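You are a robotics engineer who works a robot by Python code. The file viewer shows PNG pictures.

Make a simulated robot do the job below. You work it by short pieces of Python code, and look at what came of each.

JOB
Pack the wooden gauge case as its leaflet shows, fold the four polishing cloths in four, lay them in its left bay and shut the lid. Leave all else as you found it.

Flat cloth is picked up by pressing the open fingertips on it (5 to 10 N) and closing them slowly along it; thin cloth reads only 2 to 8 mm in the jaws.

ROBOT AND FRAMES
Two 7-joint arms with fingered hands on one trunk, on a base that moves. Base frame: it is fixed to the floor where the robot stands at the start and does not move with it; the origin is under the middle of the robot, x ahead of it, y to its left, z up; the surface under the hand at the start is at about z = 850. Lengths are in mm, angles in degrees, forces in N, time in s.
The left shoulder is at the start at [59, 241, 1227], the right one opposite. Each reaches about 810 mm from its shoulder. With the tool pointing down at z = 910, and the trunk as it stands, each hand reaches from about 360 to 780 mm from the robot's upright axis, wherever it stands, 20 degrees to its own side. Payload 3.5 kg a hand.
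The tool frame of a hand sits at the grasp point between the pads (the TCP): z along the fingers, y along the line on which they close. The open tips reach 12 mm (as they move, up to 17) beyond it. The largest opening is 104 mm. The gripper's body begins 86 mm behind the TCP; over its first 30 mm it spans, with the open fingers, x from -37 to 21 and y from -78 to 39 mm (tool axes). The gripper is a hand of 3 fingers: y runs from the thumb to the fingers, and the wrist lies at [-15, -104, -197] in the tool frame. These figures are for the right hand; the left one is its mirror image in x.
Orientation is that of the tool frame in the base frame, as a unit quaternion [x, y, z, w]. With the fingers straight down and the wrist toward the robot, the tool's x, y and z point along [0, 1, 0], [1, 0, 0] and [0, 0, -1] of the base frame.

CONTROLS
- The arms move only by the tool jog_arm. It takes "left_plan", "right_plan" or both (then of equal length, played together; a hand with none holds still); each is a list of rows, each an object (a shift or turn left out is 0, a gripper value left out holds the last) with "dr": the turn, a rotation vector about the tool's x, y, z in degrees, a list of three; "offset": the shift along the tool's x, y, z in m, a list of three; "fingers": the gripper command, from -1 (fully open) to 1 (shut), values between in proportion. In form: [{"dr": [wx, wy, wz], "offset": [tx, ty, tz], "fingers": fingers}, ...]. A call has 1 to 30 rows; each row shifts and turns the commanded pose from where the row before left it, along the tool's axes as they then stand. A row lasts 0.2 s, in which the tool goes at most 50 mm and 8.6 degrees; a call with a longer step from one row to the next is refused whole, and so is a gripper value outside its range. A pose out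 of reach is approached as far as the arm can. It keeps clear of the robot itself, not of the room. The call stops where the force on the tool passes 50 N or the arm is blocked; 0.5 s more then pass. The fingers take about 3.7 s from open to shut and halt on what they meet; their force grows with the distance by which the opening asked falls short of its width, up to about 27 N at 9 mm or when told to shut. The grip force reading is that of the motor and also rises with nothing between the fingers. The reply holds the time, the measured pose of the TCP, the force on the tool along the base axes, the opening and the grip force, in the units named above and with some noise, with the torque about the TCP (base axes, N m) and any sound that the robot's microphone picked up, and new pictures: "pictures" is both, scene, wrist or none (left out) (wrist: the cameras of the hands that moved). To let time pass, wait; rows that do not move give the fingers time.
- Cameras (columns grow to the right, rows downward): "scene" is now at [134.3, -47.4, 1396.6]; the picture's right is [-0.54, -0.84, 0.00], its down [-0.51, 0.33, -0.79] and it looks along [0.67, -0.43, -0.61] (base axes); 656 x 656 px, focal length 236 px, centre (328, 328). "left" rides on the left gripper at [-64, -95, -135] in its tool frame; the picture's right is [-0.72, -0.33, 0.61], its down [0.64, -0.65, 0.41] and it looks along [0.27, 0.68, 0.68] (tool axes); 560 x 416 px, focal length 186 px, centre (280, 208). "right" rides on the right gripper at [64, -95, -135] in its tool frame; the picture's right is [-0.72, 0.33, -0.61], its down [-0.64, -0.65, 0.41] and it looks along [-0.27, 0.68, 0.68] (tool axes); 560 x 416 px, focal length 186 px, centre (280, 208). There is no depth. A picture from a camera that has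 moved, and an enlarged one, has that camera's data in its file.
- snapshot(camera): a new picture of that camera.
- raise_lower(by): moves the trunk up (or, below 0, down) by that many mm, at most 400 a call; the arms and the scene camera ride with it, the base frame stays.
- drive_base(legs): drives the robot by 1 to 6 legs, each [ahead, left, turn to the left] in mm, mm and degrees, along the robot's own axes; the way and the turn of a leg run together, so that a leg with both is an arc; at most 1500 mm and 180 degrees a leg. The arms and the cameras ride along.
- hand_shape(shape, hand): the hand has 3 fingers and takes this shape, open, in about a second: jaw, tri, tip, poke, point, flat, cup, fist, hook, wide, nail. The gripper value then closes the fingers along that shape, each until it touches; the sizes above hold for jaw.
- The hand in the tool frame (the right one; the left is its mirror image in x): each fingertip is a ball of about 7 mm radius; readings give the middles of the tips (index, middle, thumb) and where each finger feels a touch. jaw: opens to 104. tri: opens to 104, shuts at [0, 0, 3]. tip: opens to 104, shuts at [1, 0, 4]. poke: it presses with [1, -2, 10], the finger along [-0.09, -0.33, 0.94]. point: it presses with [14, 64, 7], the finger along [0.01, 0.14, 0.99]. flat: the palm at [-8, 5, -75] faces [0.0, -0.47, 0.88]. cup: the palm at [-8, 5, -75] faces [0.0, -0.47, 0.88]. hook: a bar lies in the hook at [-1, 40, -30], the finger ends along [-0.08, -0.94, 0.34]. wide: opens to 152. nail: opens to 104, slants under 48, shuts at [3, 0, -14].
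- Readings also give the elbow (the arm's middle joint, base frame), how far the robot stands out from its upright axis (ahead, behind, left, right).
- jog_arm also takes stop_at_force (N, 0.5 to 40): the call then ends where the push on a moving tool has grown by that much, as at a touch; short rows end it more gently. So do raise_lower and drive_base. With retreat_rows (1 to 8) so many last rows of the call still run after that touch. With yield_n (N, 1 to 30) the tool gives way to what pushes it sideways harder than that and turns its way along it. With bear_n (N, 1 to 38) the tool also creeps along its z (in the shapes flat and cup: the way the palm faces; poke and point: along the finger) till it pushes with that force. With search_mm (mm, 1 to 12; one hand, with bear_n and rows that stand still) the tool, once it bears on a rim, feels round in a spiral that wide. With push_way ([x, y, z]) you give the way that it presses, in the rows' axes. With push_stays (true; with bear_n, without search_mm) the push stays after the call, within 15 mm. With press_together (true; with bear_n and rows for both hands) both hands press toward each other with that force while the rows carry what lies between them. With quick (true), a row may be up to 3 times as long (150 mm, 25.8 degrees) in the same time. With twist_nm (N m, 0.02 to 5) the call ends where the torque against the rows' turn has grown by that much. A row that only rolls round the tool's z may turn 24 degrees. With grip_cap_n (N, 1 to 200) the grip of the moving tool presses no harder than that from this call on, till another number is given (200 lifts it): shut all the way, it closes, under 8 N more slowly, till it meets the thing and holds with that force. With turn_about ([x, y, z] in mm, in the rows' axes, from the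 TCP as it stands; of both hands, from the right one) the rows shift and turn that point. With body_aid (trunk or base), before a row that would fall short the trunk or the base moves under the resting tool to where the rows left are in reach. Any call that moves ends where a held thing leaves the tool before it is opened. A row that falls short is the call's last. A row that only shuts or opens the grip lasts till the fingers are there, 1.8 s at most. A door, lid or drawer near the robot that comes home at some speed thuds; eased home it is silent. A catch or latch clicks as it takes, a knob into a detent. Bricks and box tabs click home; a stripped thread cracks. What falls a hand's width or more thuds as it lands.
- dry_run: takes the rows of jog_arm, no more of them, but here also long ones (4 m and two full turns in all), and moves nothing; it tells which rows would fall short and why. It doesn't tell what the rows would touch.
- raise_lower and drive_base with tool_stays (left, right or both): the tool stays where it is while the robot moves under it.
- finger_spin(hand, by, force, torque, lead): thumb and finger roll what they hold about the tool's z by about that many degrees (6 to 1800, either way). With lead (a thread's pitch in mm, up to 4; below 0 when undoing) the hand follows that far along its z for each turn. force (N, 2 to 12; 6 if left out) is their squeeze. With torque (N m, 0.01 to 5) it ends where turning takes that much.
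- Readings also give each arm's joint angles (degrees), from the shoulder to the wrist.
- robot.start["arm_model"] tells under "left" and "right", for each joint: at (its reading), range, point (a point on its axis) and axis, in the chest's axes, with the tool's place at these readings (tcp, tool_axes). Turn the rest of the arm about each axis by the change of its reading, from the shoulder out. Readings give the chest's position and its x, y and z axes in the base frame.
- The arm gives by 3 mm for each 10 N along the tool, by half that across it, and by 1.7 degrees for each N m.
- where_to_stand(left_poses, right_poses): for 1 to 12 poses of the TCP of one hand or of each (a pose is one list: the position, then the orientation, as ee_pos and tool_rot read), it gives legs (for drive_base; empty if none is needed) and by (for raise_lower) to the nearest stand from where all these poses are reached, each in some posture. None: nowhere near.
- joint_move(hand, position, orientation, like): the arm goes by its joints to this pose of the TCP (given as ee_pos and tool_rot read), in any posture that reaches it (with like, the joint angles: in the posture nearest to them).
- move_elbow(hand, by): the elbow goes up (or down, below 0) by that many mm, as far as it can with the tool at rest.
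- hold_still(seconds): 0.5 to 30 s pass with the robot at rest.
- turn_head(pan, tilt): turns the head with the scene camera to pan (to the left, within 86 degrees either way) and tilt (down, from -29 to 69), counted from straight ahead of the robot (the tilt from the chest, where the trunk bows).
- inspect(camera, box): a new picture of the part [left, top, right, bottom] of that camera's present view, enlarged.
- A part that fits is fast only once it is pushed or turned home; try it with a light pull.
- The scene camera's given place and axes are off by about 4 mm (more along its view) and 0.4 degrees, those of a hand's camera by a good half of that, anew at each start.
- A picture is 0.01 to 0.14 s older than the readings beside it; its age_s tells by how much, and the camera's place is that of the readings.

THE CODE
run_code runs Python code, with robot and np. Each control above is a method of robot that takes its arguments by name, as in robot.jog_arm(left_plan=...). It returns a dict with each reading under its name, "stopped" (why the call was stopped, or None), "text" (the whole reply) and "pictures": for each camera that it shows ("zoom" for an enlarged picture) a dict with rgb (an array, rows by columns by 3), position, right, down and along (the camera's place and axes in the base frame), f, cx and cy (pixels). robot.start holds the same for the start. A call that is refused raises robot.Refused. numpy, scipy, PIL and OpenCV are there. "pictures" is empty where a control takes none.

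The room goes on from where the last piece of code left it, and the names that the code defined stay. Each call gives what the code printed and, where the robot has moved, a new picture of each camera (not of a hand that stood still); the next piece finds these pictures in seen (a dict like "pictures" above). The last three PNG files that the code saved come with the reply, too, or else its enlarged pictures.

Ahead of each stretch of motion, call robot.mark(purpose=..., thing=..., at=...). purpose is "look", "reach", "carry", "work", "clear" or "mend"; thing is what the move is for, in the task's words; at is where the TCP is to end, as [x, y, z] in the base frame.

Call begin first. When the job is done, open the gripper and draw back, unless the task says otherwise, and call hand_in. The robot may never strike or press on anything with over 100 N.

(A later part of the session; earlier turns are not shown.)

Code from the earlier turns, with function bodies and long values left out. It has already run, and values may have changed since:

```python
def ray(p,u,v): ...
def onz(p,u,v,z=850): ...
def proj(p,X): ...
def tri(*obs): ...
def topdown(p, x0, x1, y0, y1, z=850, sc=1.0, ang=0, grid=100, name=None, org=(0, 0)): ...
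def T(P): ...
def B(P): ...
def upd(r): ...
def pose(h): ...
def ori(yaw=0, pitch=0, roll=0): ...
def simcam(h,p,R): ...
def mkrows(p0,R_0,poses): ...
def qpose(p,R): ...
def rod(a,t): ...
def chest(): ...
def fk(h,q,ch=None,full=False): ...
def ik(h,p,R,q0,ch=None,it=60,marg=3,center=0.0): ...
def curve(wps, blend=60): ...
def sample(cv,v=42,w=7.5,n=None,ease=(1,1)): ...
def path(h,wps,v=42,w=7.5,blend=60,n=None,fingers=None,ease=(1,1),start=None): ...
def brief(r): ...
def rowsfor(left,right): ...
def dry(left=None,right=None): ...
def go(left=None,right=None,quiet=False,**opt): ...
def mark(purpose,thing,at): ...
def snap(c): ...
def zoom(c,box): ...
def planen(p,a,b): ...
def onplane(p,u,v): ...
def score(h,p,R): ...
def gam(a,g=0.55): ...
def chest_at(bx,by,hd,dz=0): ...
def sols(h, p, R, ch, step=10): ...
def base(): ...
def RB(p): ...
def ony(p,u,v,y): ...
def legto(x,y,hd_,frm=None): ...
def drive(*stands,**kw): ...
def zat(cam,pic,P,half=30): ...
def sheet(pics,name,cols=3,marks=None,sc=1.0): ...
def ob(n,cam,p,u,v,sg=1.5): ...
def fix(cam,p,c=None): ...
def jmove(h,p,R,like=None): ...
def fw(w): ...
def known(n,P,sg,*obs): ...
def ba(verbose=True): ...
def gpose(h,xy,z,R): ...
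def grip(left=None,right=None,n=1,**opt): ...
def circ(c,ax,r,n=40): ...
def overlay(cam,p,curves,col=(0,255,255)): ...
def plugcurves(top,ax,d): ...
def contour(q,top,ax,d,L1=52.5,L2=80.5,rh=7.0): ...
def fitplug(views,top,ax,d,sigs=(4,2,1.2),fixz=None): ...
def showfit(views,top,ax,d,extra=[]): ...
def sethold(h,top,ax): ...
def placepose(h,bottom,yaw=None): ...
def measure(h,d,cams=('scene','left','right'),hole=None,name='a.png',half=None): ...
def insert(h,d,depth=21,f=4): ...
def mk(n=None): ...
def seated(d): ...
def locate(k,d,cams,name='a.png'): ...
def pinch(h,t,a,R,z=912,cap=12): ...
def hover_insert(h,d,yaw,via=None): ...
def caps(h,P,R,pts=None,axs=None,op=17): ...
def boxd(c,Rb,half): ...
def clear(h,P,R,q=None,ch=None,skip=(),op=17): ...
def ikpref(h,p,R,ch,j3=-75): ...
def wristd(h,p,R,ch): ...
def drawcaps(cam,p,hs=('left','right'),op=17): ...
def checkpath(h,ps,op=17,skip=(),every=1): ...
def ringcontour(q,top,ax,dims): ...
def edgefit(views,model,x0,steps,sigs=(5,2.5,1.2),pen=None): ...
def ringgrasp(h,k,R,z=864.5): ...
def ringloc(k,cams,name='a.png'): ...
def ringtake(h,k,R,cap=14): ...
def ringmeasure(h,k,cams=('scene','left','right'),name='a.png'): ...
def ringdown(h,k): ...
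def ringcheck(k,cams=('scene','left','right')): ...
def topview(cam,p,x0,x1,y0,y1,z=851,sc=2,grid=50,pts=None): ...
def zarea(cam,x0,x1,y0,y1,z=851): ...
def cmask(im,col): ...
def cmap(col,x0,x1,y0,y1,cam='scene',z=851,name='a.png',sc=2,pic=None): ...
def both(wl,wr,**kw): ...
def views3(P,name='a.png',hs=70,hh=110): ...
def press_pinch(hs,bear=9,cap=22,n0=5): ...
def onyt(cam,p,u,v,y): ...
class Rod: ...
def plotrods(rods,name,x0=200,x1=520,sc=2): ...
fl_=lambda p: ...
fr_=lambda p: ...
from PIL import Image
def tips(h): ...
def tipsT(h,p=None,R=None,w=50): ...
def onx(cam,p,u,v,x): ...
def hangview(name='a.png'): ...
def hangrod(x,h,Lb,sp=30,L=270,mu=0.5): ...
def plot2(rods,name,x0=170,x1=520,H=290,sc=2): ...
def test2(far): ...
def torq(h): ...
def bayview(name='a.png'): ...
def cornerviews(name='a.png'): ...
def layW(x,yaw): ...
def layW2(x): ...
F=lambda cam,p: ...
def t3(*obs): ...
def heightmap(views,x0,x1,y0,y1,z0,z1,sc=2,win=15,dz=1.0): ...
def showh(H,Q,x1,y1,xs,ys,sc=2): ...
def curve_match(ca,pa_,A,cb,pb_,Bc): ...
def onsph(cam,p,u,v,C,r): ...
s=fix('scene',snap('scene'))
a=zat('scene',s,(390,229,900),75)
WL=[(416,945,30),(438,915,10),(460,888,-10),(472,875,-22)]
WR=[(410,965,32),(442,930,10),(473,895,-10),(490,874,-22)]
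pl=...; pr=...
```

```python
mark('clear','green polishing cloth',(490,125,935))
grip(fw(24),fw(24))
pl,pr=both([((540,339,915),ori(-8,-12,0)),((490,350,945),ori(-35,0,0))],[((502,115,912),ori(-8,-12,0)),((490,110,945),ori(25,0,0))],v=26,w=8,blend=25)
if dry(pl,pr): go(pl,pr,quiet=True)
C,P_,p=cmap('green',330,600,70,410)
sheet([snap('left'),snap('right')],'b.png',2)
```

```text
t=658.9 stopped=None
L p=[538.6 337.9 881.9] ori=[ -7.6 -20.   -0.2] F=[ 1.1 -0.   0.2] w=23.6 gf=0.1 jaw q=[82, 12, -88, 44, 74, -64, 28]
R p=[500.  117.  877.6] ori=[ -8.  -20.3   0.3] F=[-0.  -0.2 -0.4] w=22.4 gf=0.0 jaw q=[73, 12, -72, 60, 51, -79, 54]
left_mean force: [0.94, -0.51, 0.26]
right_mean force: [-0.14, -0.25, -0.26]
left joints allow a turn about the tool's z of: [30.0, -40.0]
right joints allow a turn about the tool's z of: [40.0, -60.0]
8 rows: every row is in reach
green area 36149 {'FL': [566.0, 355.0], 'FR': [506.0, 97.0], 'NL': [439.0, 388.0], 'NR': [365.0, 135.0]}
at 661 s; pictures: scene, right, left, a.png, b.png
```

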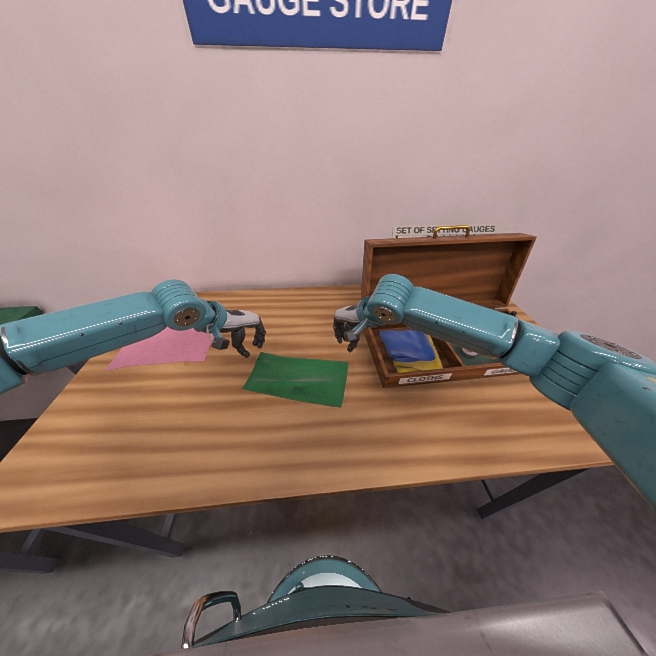

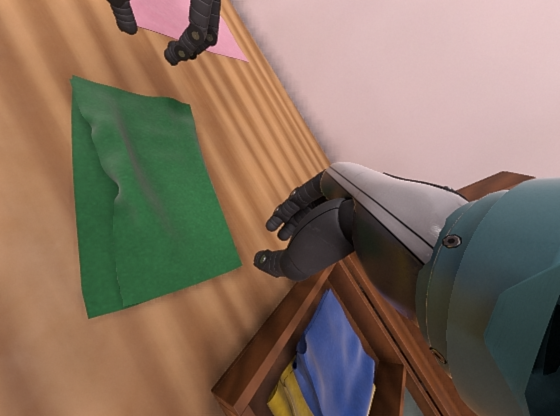

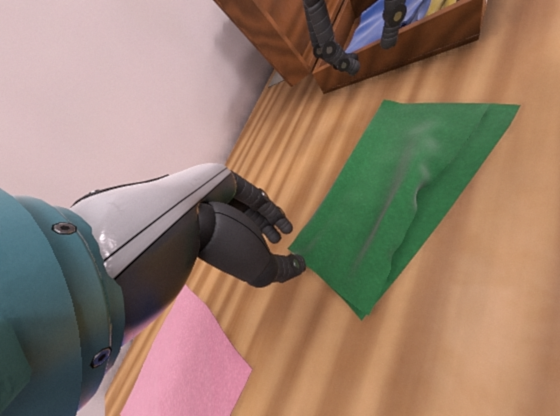

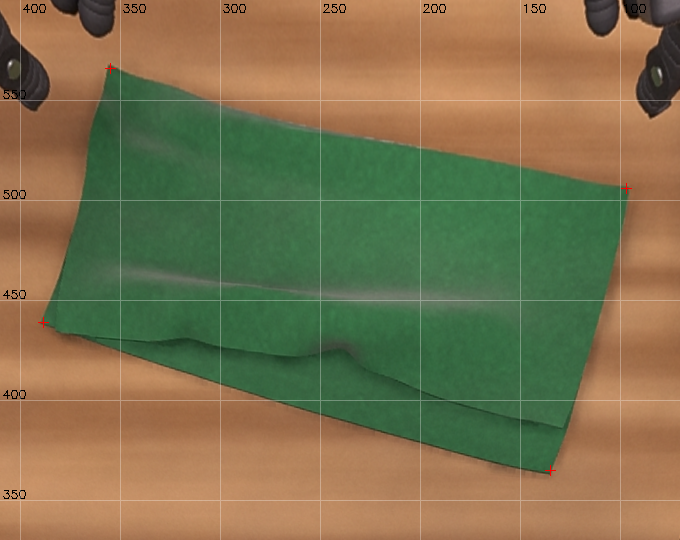

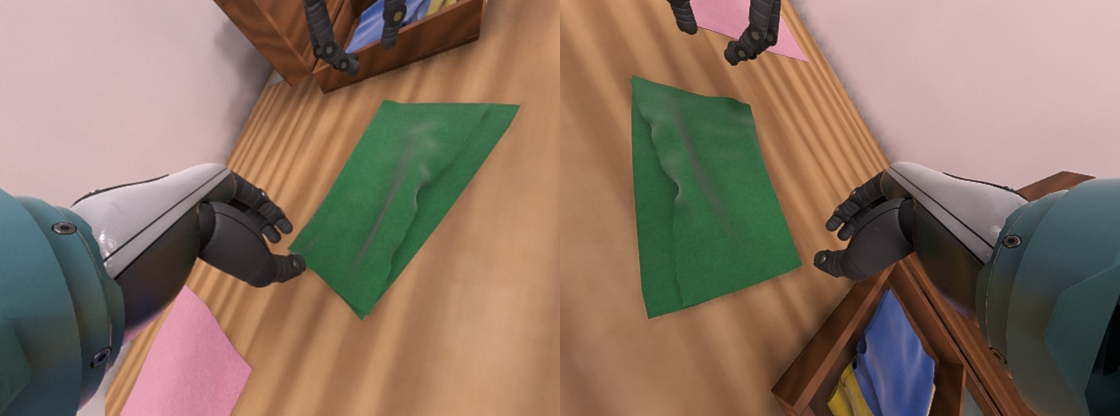

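```python
pa=zarea('scene',380,560,170,310,858);pb=zarea('right',380,560,170,310,858);pc=zarea('left',380,560,170,310,858)
ims=[topview(c_,p_,380,560,170,310,z,4,20) for z in(858,) for c_,p_ in(('scene',pa),('left',pc),('right',pb))]
Image.fromarray(np.hstack(ims)).save('a.png')
H,Q=heightmap([('scene',pa),('right',pb),('left',pc)],380,560,170,310,848,885)
showh(H,Q,560,310,range(535,385,-10),range(290,190,-15))
```

```text
x\y     290     275     260     245     230     215     200
 535  857/80  879/78  880/82  875/69  874/60  874/58  874/59
 525  866/55  859/80  860/92  860/91  860/78  880/52  879/58
 515  852/72  852/76  853/81  857/69  860/75  861/88  861/89
 505  852/60  851/87  852/70  852/69  854/63  855/59  857/70
 495  851/73  851/73  852/64  851/71  851/80  852/90  853/89
 485  851/80  851/74  852/72  851/80  851/83  851/82  852/82
 475  851/72  851/85  852/79  851/82  851/84  851/72  851/76
 465  851/50  851/72  851/52  851/80  851/79  852/65  852/73
 455  860/72  860/57  860/46  854/44  864/36  853/55  854/58
 445  863/76  864/76  863/80  862/73  864/67  860/72  862/49
 435  861/63  863/56  866/73  868/77  868/77  861/30  866/24
 425  854/82  853/80  854/51  853/68  865/20  865/51  873/31
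 415  851/79  851/67  855/72  850/64  852/59  851/70  853/70
 405  848/97  848/91  850/79  850/82  850/82  851/86  852/86
 395  849/61  848/91  848/92  848/90  850/85  850/82  850/87
at 661 s; pictures: a.png
```

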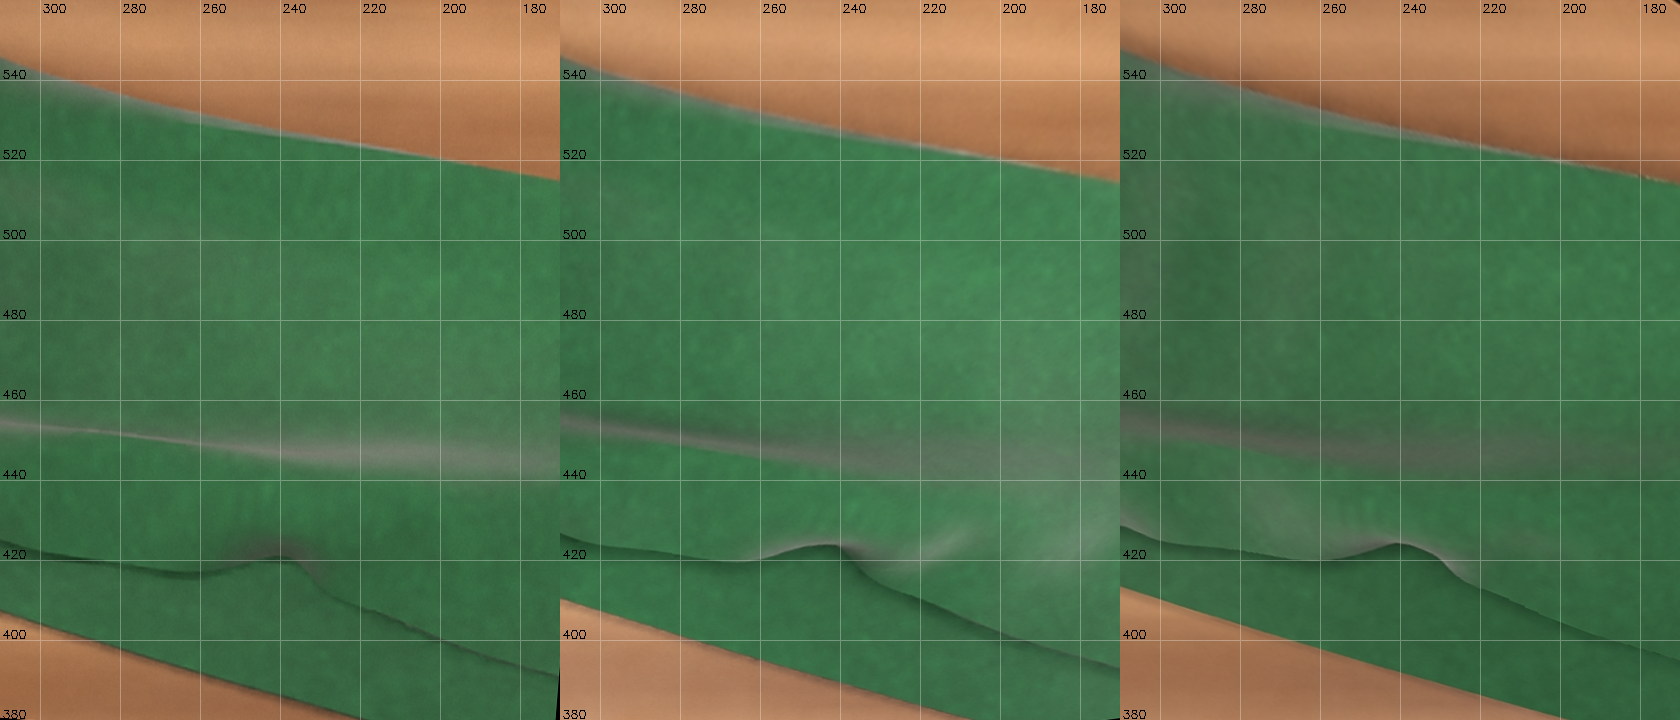

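```python
mark('work','green polishing cloth',(508,233,865))
yl,yr=-103.5,76.5
N_=np.array([435.5,251,0]);F_=np.array([508,233.4,0])
pl,pr=both([(N_+[0,25,945],ori(yl+15)),(N_+[0,0,905],ori(yl)),(N_+[0,0,867.5],ori(yl))],[(F_+[0,-25,945],ori(yr-15)),(F_+[0,0,905],ori(yr)),(F_+[0,0,867],ori(yr))],v=24,w=8,blend=25,fl=fw(46),fr=fw(46))
if dry(pl,pr):
    go(pl,pr)
    C,P_,p=cmap('green',330,600,70,410)
    sheet([zoom('left',[200,130,480,338]),zoom('right',[80,130,360,338])],'b.png',2)
```

```text
12 rows: every row is in reach
t=663.8 stopped=None
L p=[435.8 250.7 867.5] ori=[-103.5    0.1   -0.1] F=[0.6 0.4 0.8] w=43.7 gf=0.0 jaw q=[74, 17, -82, 57, 108, -66, -74]
R p=[507.6 233.6 866.9] ori=[76.1  0.1  0.3] F=[ 1.2 -0.5  0.4] w=45.2 gf=0.0 jaw q=[74, -2, -72, 31, 93, -56, -56]
left joints allow a turn about the tool's z of: [20.0, -160.0]
right joints allow a turn about the tool's z of: [90.0, 0.0]
green area 24908 {'FL': [566.0, 355.0], 'FR': [506.0, 97.0], 'NL': [438.0, 388.0], 'NR': [364.0, 135.0]}
at 664 s; pictures: scene, right, left, a.png, b.png
```

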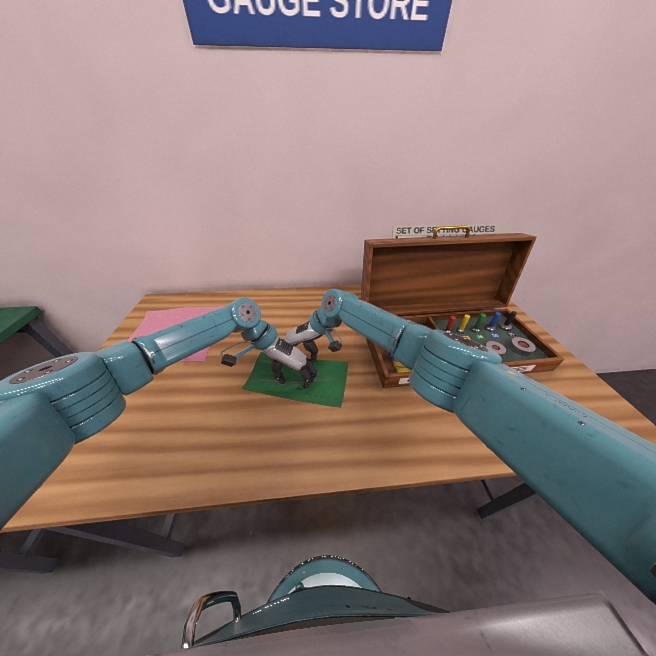

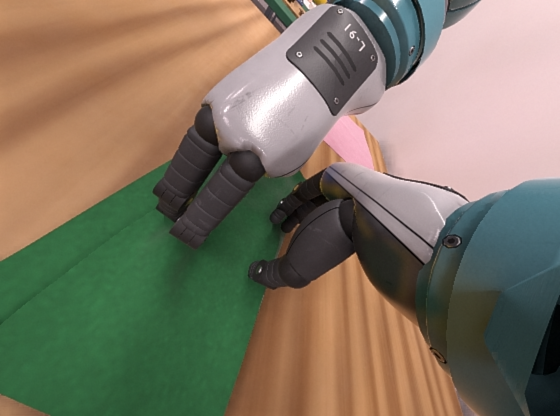

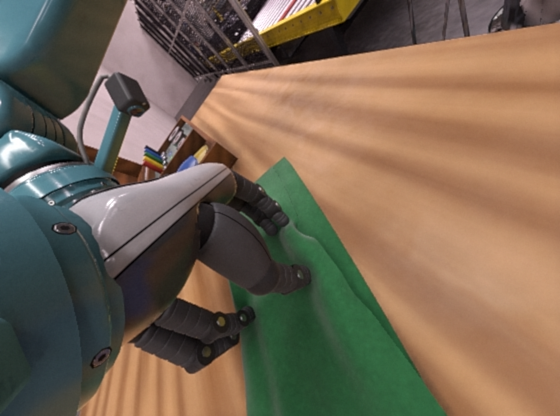

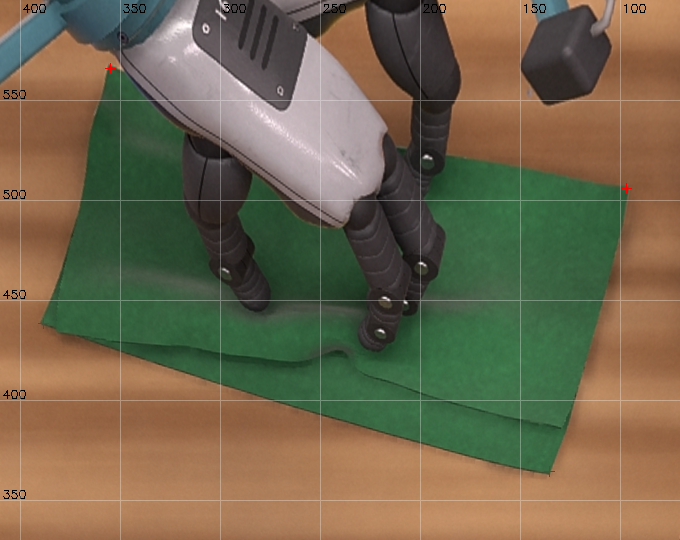

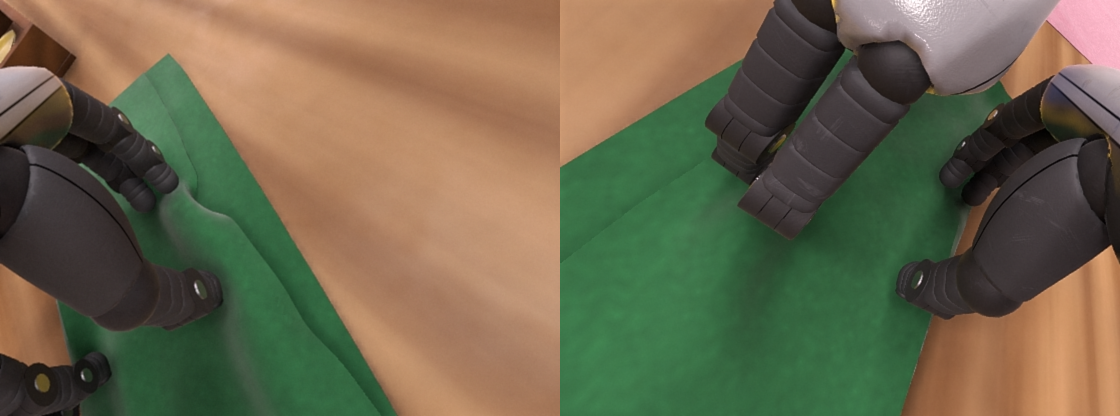

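```python
r=press_pinch(['left','right'],bear=8,cap=20,n0=4)
C,P_,p=cmap('green',330,600,70,410)
sheet([snap('left'),snap('right')],'b.png',2)
```

```text
t=667.6 stopped=None
L p=[436.8 250.1 865.5] ori=[-103.4    0.     0.3] F=[2.4 0.2 8.8] w=0.0 gf=20.1 jaw q=[74, 16, -82, 56, 108, -66, -75]
R p=[508.3 234.7 863.3] ori=[76.3  0.3 -0. ] F=[-0.6 -0.4  7.7] w=0.0 gf=20.0 jaw q=[74, -4, -71, 28, 93, -56, -58]
left_mean force: [0.75, -0.15, 7.15]
right_mean force: [-0.04, -0.61, 7.21]
left joints allow a turn about the tool's z of: [20.0, -170.0]
right joints allow a turn about the tool's z of: [90.0, 0.0]
left [[-5.3, 5.2, 3.3], [11.4, 3.9, 3.6], [0.6, -9.9, 3.9]]
right [[7.7, 0.7, 3.1], [-11.1, 0.2, 3.6], [0.0, -13.1, 2.8]]
green area 21679 {'FL': [547.0, 335.0], 'FR': [505.0, 119.0], 'NL': [435.0, 368.0], 'NR': [368.0, 164.0]}
at 668 s; pictures: scene, right, left, a.png, b.png
```

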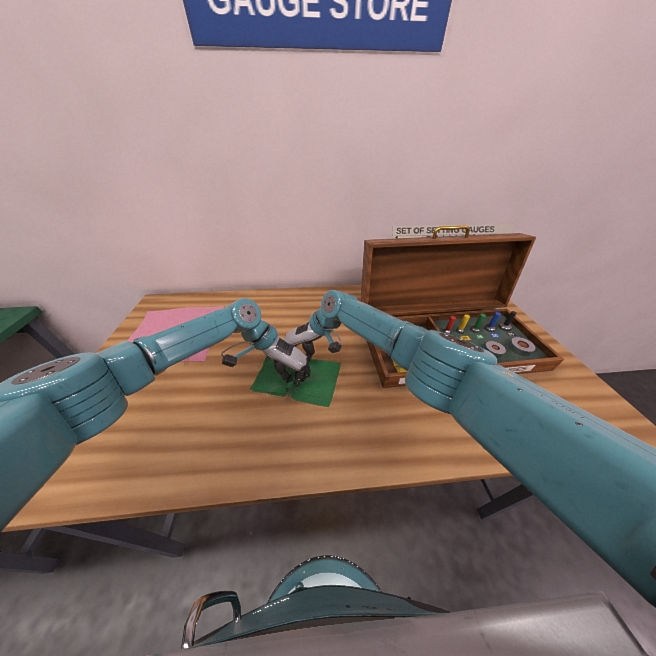

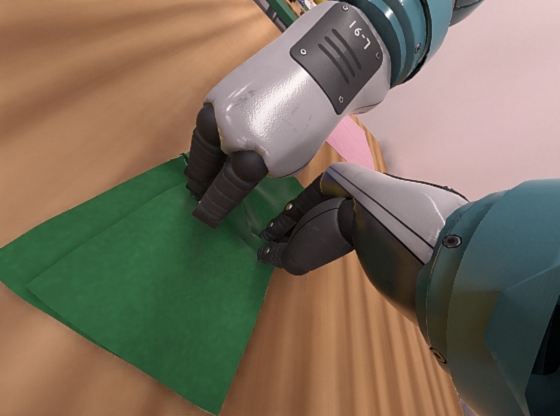

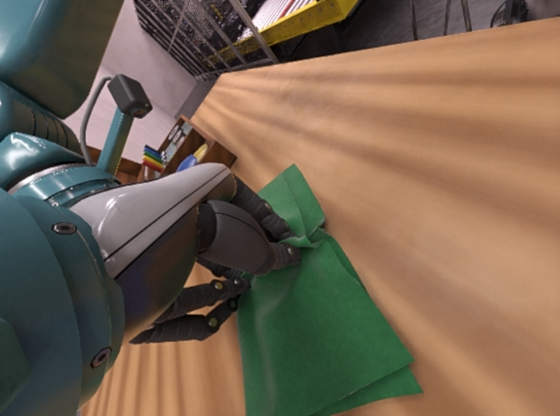

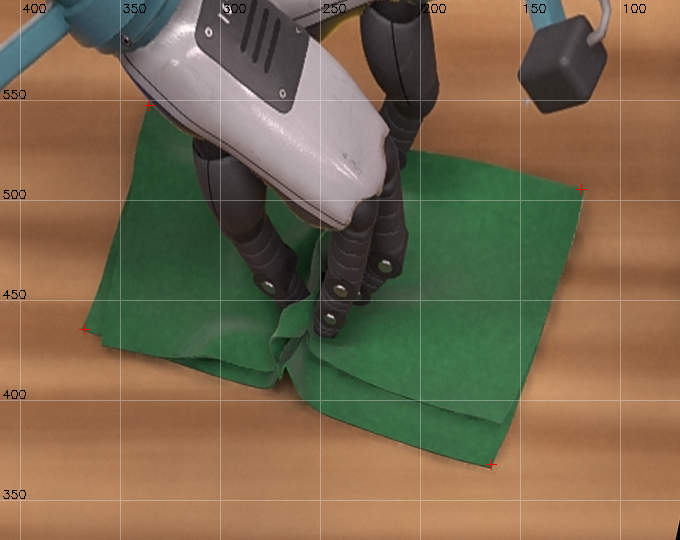

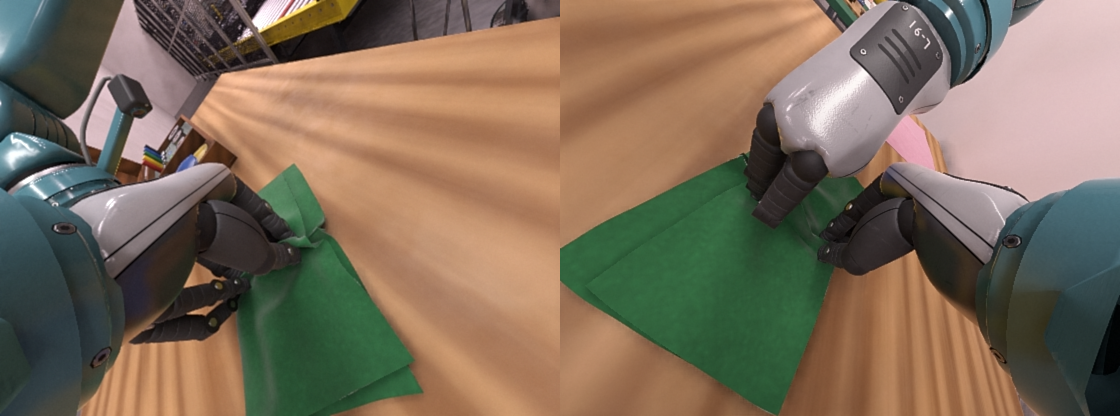

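```python
mark('work','green polishing cloth',(490,230,1040))
def pairpath(c0,a0,wps,sp,n,dl=(0,0,0),dr=(0,0,0)):
    pass
pl,pr=both([((436,250.5,950),ori(-103.4)),((430,245,1010),ori(-99)),((417,232,1042),ori(-90))],[((507.3,233.8,950),ori(76.5)),((502.4,233.5,1010),ori(81)),((490.3,232,1042),ori(90))],v=22,blend=30)
print([round(np.linalg.norm(a[0]-b[0]),1) for a,b in zip(pl,pr)])
if dry(pl,pr): go(pl,pr)
upd(robot.hold_still(seconds=1))
views3((455,232,975),hs=55)
```

```text
[np.float64(73.2), np.float64(73.2), np.float64(73.3), np.float64(73.3), np.float64(73.4), np.float64(73.4), np.float64(73.5), np.float64(73.6), np.float64(73.3), np.float64(73.3)]
10 rows: every row is in reach
t=670.0 stopped=None
L p=[ 416.5  232.2 1037.8] ori=[-90.2  -0.1  -0.2] F=[ 0.6  0.8 -0.4] w=0.0 gf=19.6 jaw q=[91, 26, -80, 83, 106, -66, -37]
R p=[ 490.1  232.1 1038.9] ori=[90.  -0.2 -0.2] F=[ 1.2 -0.1 -0.3] w=0.0 gf=20.0 jaw q=[89, 4, -70, 46, 100, -75, -52]
left joints allow a turn about the tool's z of: [70.0, -150.0]
right joints allow a turn about the tool's z of: [90.0, -10.0]
at 671 s; pictures: scene, right, left, a.png
```

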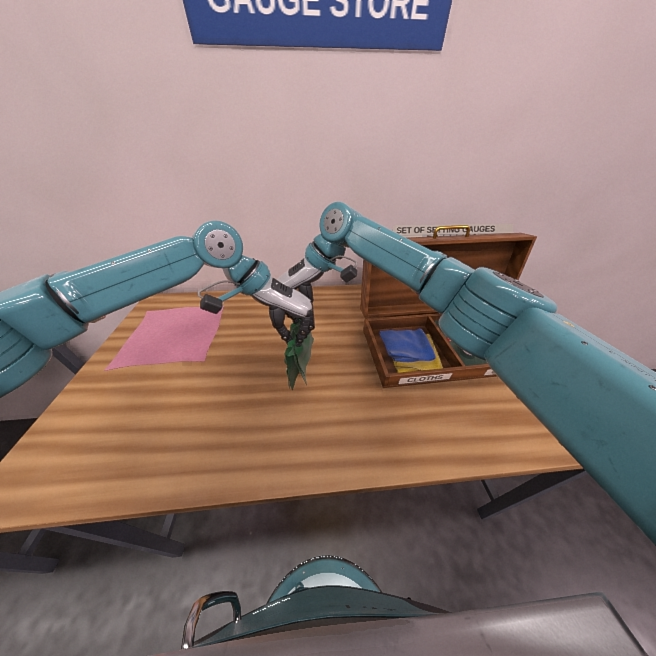

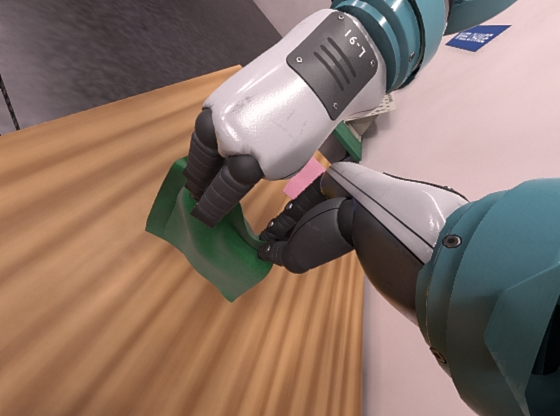

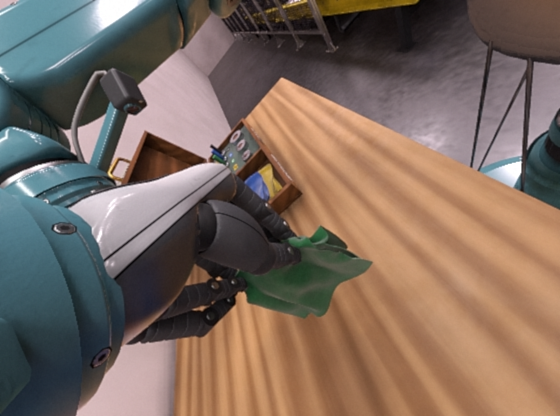

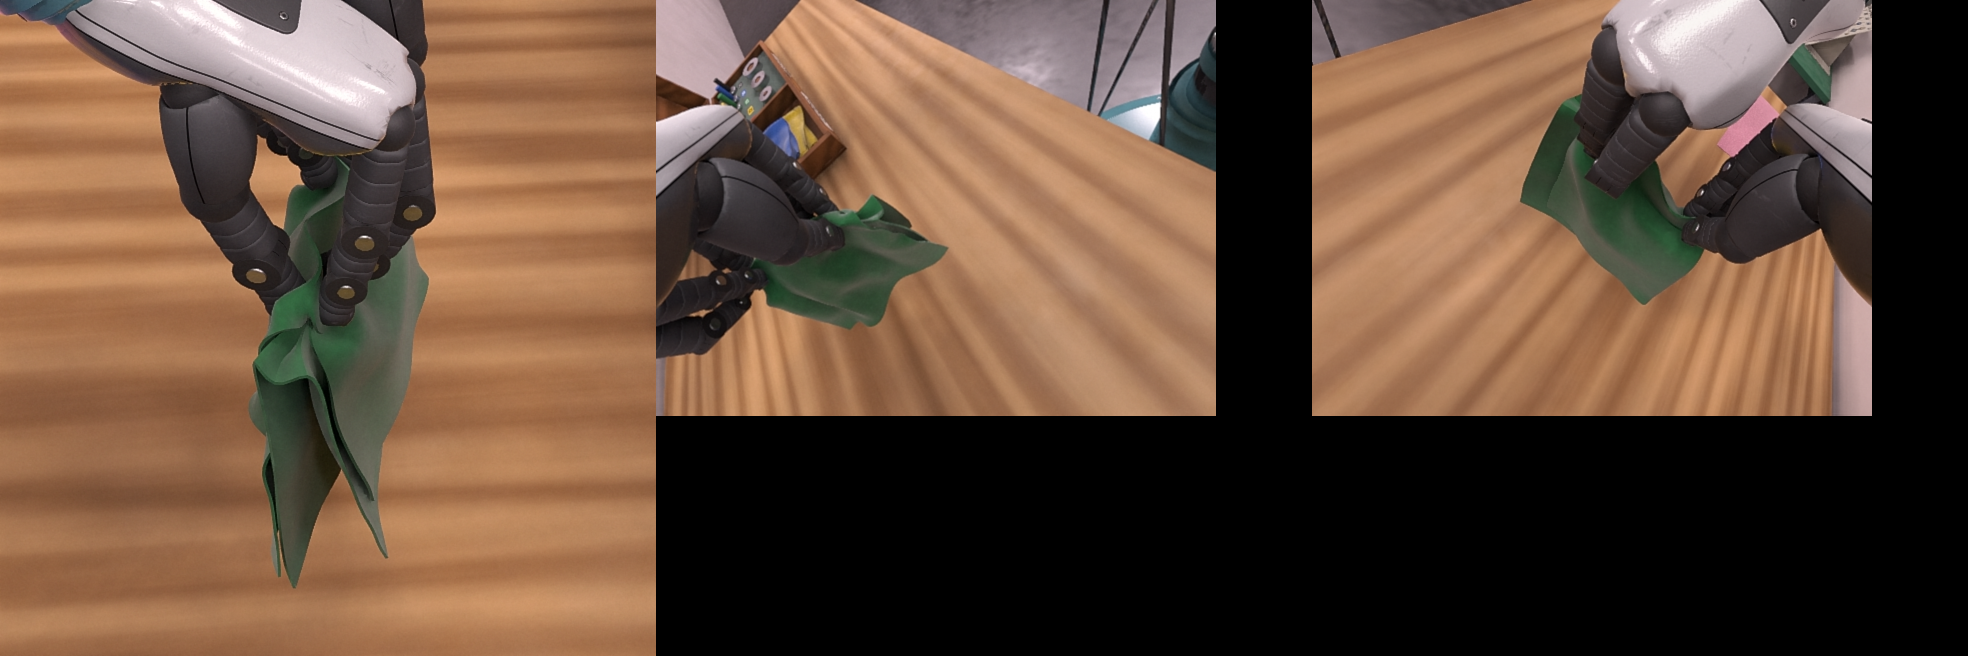

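```python
s=fix('scene',snap('scene'));a=zat('scene',s,(390,232,930),22);b_=zoom('left',[290,215,390,289]);d=zoom('right',[125,185,225,259])
sheet([a,b_,d],'a.png',3)
```

```text
at 671 s; pictures: a.png
```

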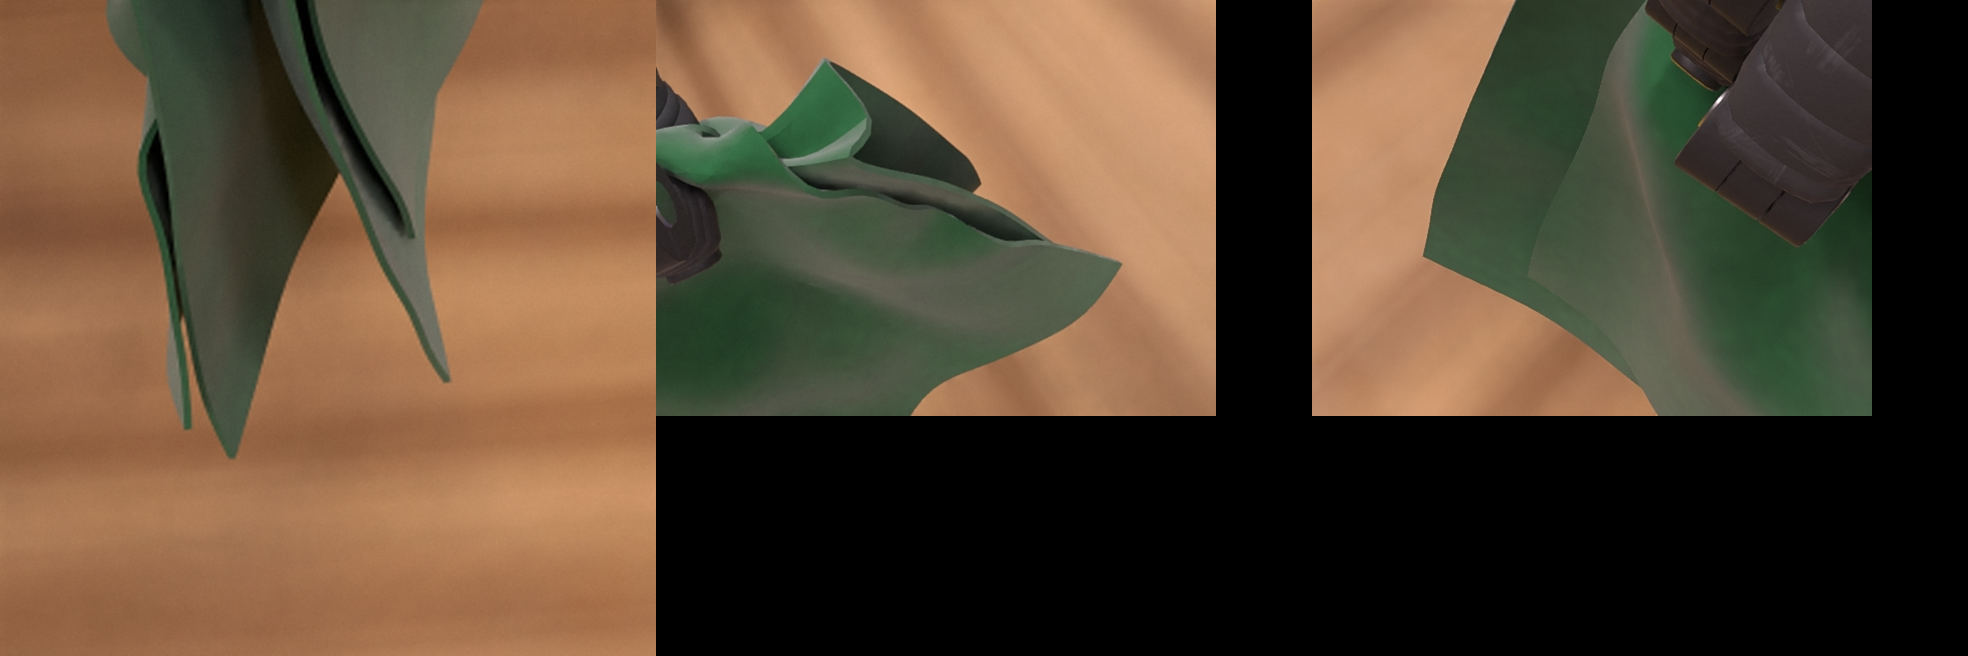

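```python
print('L outer',t3(('scene',a,188,429),('left',b_,466,264)))
print('R inner',t3(('scene',a,448,381),('right',d,111,256)),t3(('scene',a,448,381),('left',b_,324,184)))
print('R outer',t3(('scene',a,410,238),('right',d,215,275)))
print('L inner',[np.round(onx('scene',a,233,458,x)).tolist() for x in(365,375,385)])
```

```text
L outer (array([375.2, 253.2, 928.4]), [0.5, 0.5])
R inner (array([390.8, 215.8, 913.6]), [0.9, 0.9]) (array([391.5, 214.6, 912.6]), [0.6, 0.6])
R outer (array([409.4, 220.5, 926.1]), [0.7, 0.7])
L inner [[365.0, 246.0, 935.0], [375.0, 248.0, 920.0], [385.0, 249.0, 905.0]]
at 671 s; pictures: none, as the robot has not moved
```

```python
mark('carry','green polishing cloth',(565,-128,903))
r=drive((-6,66,0))
pl,pr=both([((492,72,1018),ori(-90,14))],[((565.5,72,1018),ori(84,14))],v=12,w=5)
checkpath('left',pl,op=5);checkpath('right',pr,op=5)
if dry(pl,pr): go(pl,pr)
upd(robot.hold_still(seconds=0.8))
s=fix('scene',snap('scene'));a=zat('scene',s,(470,72,930),30);lp=fix('left',snap('left'));rp=fix('right',snap('right'))
b_=zat('left',lp,(480,80,920),50);d=zat('right',rp,(490,60,920),50)
sheet([a,b_,d],'a.png',3)
```

```text
t=673.1 stopped=None
L p=[ 494.7   95.5 1037.4] ori=[-90.6  -0.2  -0.4] F=[0.7 0.9 0.1] w=0.0 gf=19.7 jaw q=[91, 26, -80, 83, 106, -66, -37]
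R p=[ 568.7   94.9 1038.1] ori=[89.7 -0.2 -0. ] F=[ 0.9 -0.1  0.4] w=0.0 gf=19.8 jaw q=[89, 4, -70, 46, 100, -75, -52]
base [-9.3 66.9 -0.1]
((114.2, 'index/case'), np.float64(0.1)) max ik err 0.1 [ 81.  29. -75.  85. 109. -56. -45.]
((67.3, 'wrist/lid'), np.float64(0.2)) max ik err 0.2 [ 79.  17. -64.  63. 103. -63. -50.]
5 rows: every row is in reach
t=674.8 stopped=None
L p=[ 492.2   72.4 1018.4] ori=[-89.9  14.3   0. ] F=[ 0.4  1.1 -0.2] w=0.0 gf=20.1 jaw q=[80, 29, -74, 85, 109, -56, -45]
R p=[ 565.6   72.  1018.2] ori=[83.9 13.9 -0.1] F=[0.3 0.  0.9] w=0.0 gf=19.4 jaw q=[78, 17, -64, 63, 102, -64, -50]
left joints allow a turn about the tool's z of: [90.0, -210.0]
right joints allow a turn about the tool's z of: [170.0, -30.0]
at 676 s; pictures: scene, right, left, a.png
```

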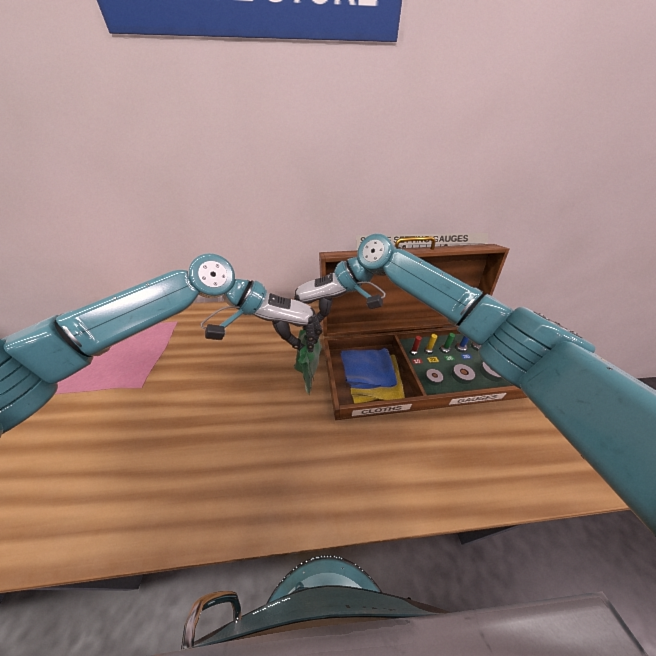

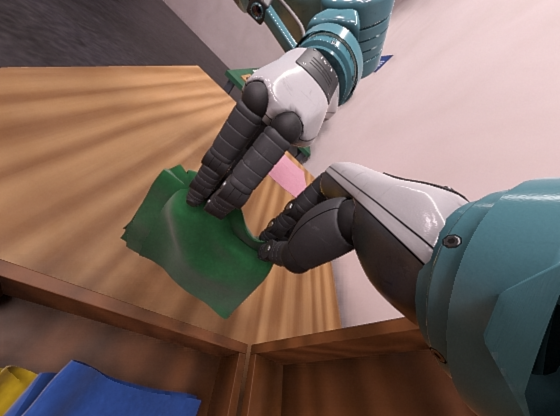

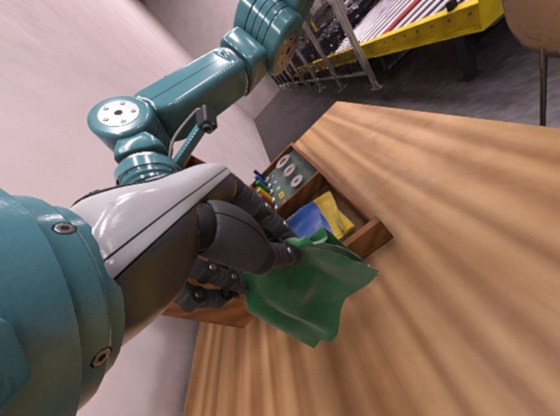

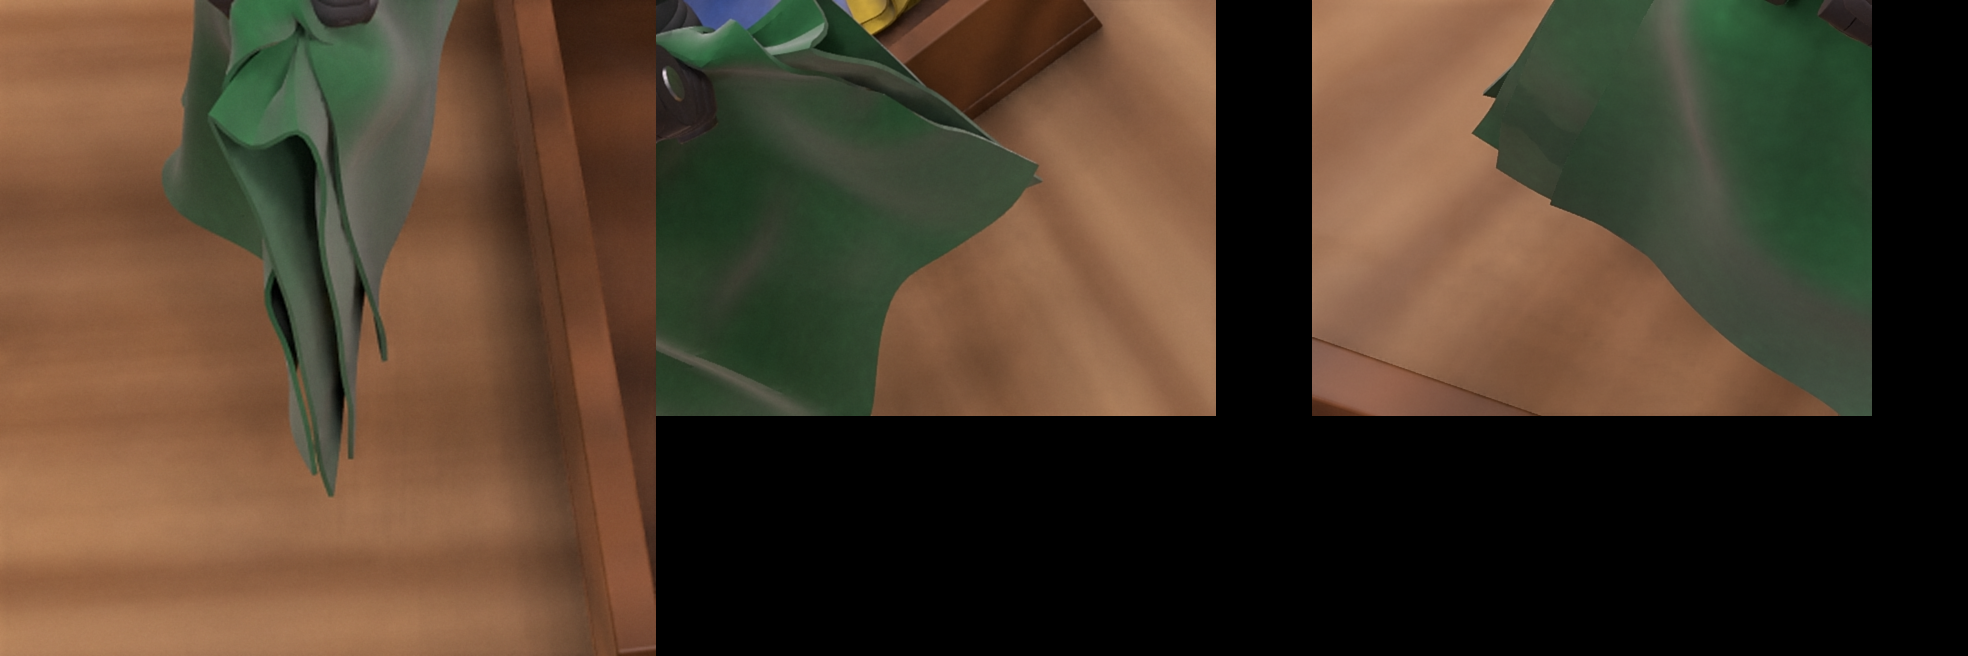

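```python
print('L outer',t3(('scene',a,314,473),('left',b_,383,165),('right',d,171,95)))
print('L inner',t3(('scene',a,331,495),('left',b_,387,181),('right',d,160,133)))
print('R inner',t3(('scene',a,351,458),('right',d,185,168)))
print('R outer',t3(('scene',a,385,360),('right',d,238,205)))
print('far L tip',np.round(onx('scene',a,163,180,585)))
sheet([zoom('left',[230,260,390,379]),zoom('right',[170,235,300,332])],'a.png',2)
```

```text
L outer (array([452.3,  78.2, 907.8]), [1.0, 0.4, 0.9])
L inner (array([455.2,  75.3, 894.6]), [1.1, 0.5, 0.9])
R inner (array([464.8,  71. , 892.8]), [1.0, 1.0])
R outer (array([480.8,  62.3, 905.4]), [1.0, 1.0])
far L tip [585. 117. 845.]
at 676 s; pictures: a.png
```

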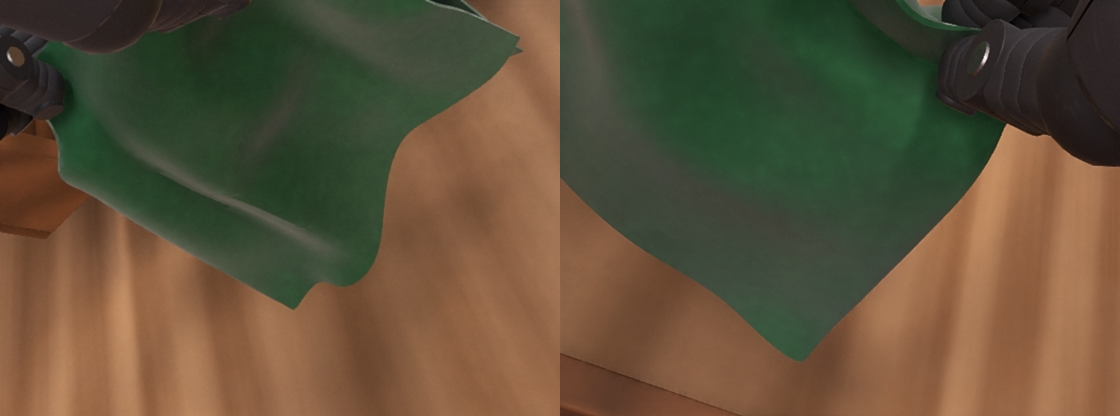

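```python
W=[(478,58,1001,12),(483,15,990,8),(490,-35,977,4),(493,-62,965,2)]
pl,pr=both([((x,y,z),ori(-90,p_)) for x,y,z,p_ in W],[((x+73.5,y,z),ori(84,17)) for x,y,z,p_ in W],v=18,blend=15)
checkpath('left',pl,op=5);checkpath('right',pr,op=5)
if dry(pl,pr): go(pl,pr)
s=fix('scene',snap('scene'))
p1=zat('scene',s,(500,-25,905),42);lp=fix('left',snap('left'));p2=zat('left',lp,(510,-5,905),85)
sheet([p1,p2,snap('right')],'a.png',3)
```

```text
((51.6, 'thumb/case'), np.float64(0.1)) max ik err 0.2 [ 84.  -1. -85.  60.  99. -56. -36.]
((48.6, 'thumb/case'), np.float64(0.0)) max ik err 0.3 [ 69.  31. -57.  62. 110. -69. -69.]
11 rows: every row is in reach
t=678.4 stopped=None
L p=[492.8 -61.8 964.2] ori=[-90.    2.2   0.1] F=[ 0.7  0.7 -0.1] w=0.0 gf=20.3 jaw q=[84, 0, -84, 60, 98, -56, -36]
R p=[567.  -61.4 965.1] ori=[84.1 17.  -0.2] F=[0.2 0.2 0.9] w=0.0 gf=19.7 jaw q=[69, 31, -57, 62, 110, -69, -69]
left joints allow a turn about the tool's z of: [20.0, -120.0]
right joints allow a turn about the tool's z of: [100.0, -30.0]
at 678 s; pictures: scene, right, left, a.png
```

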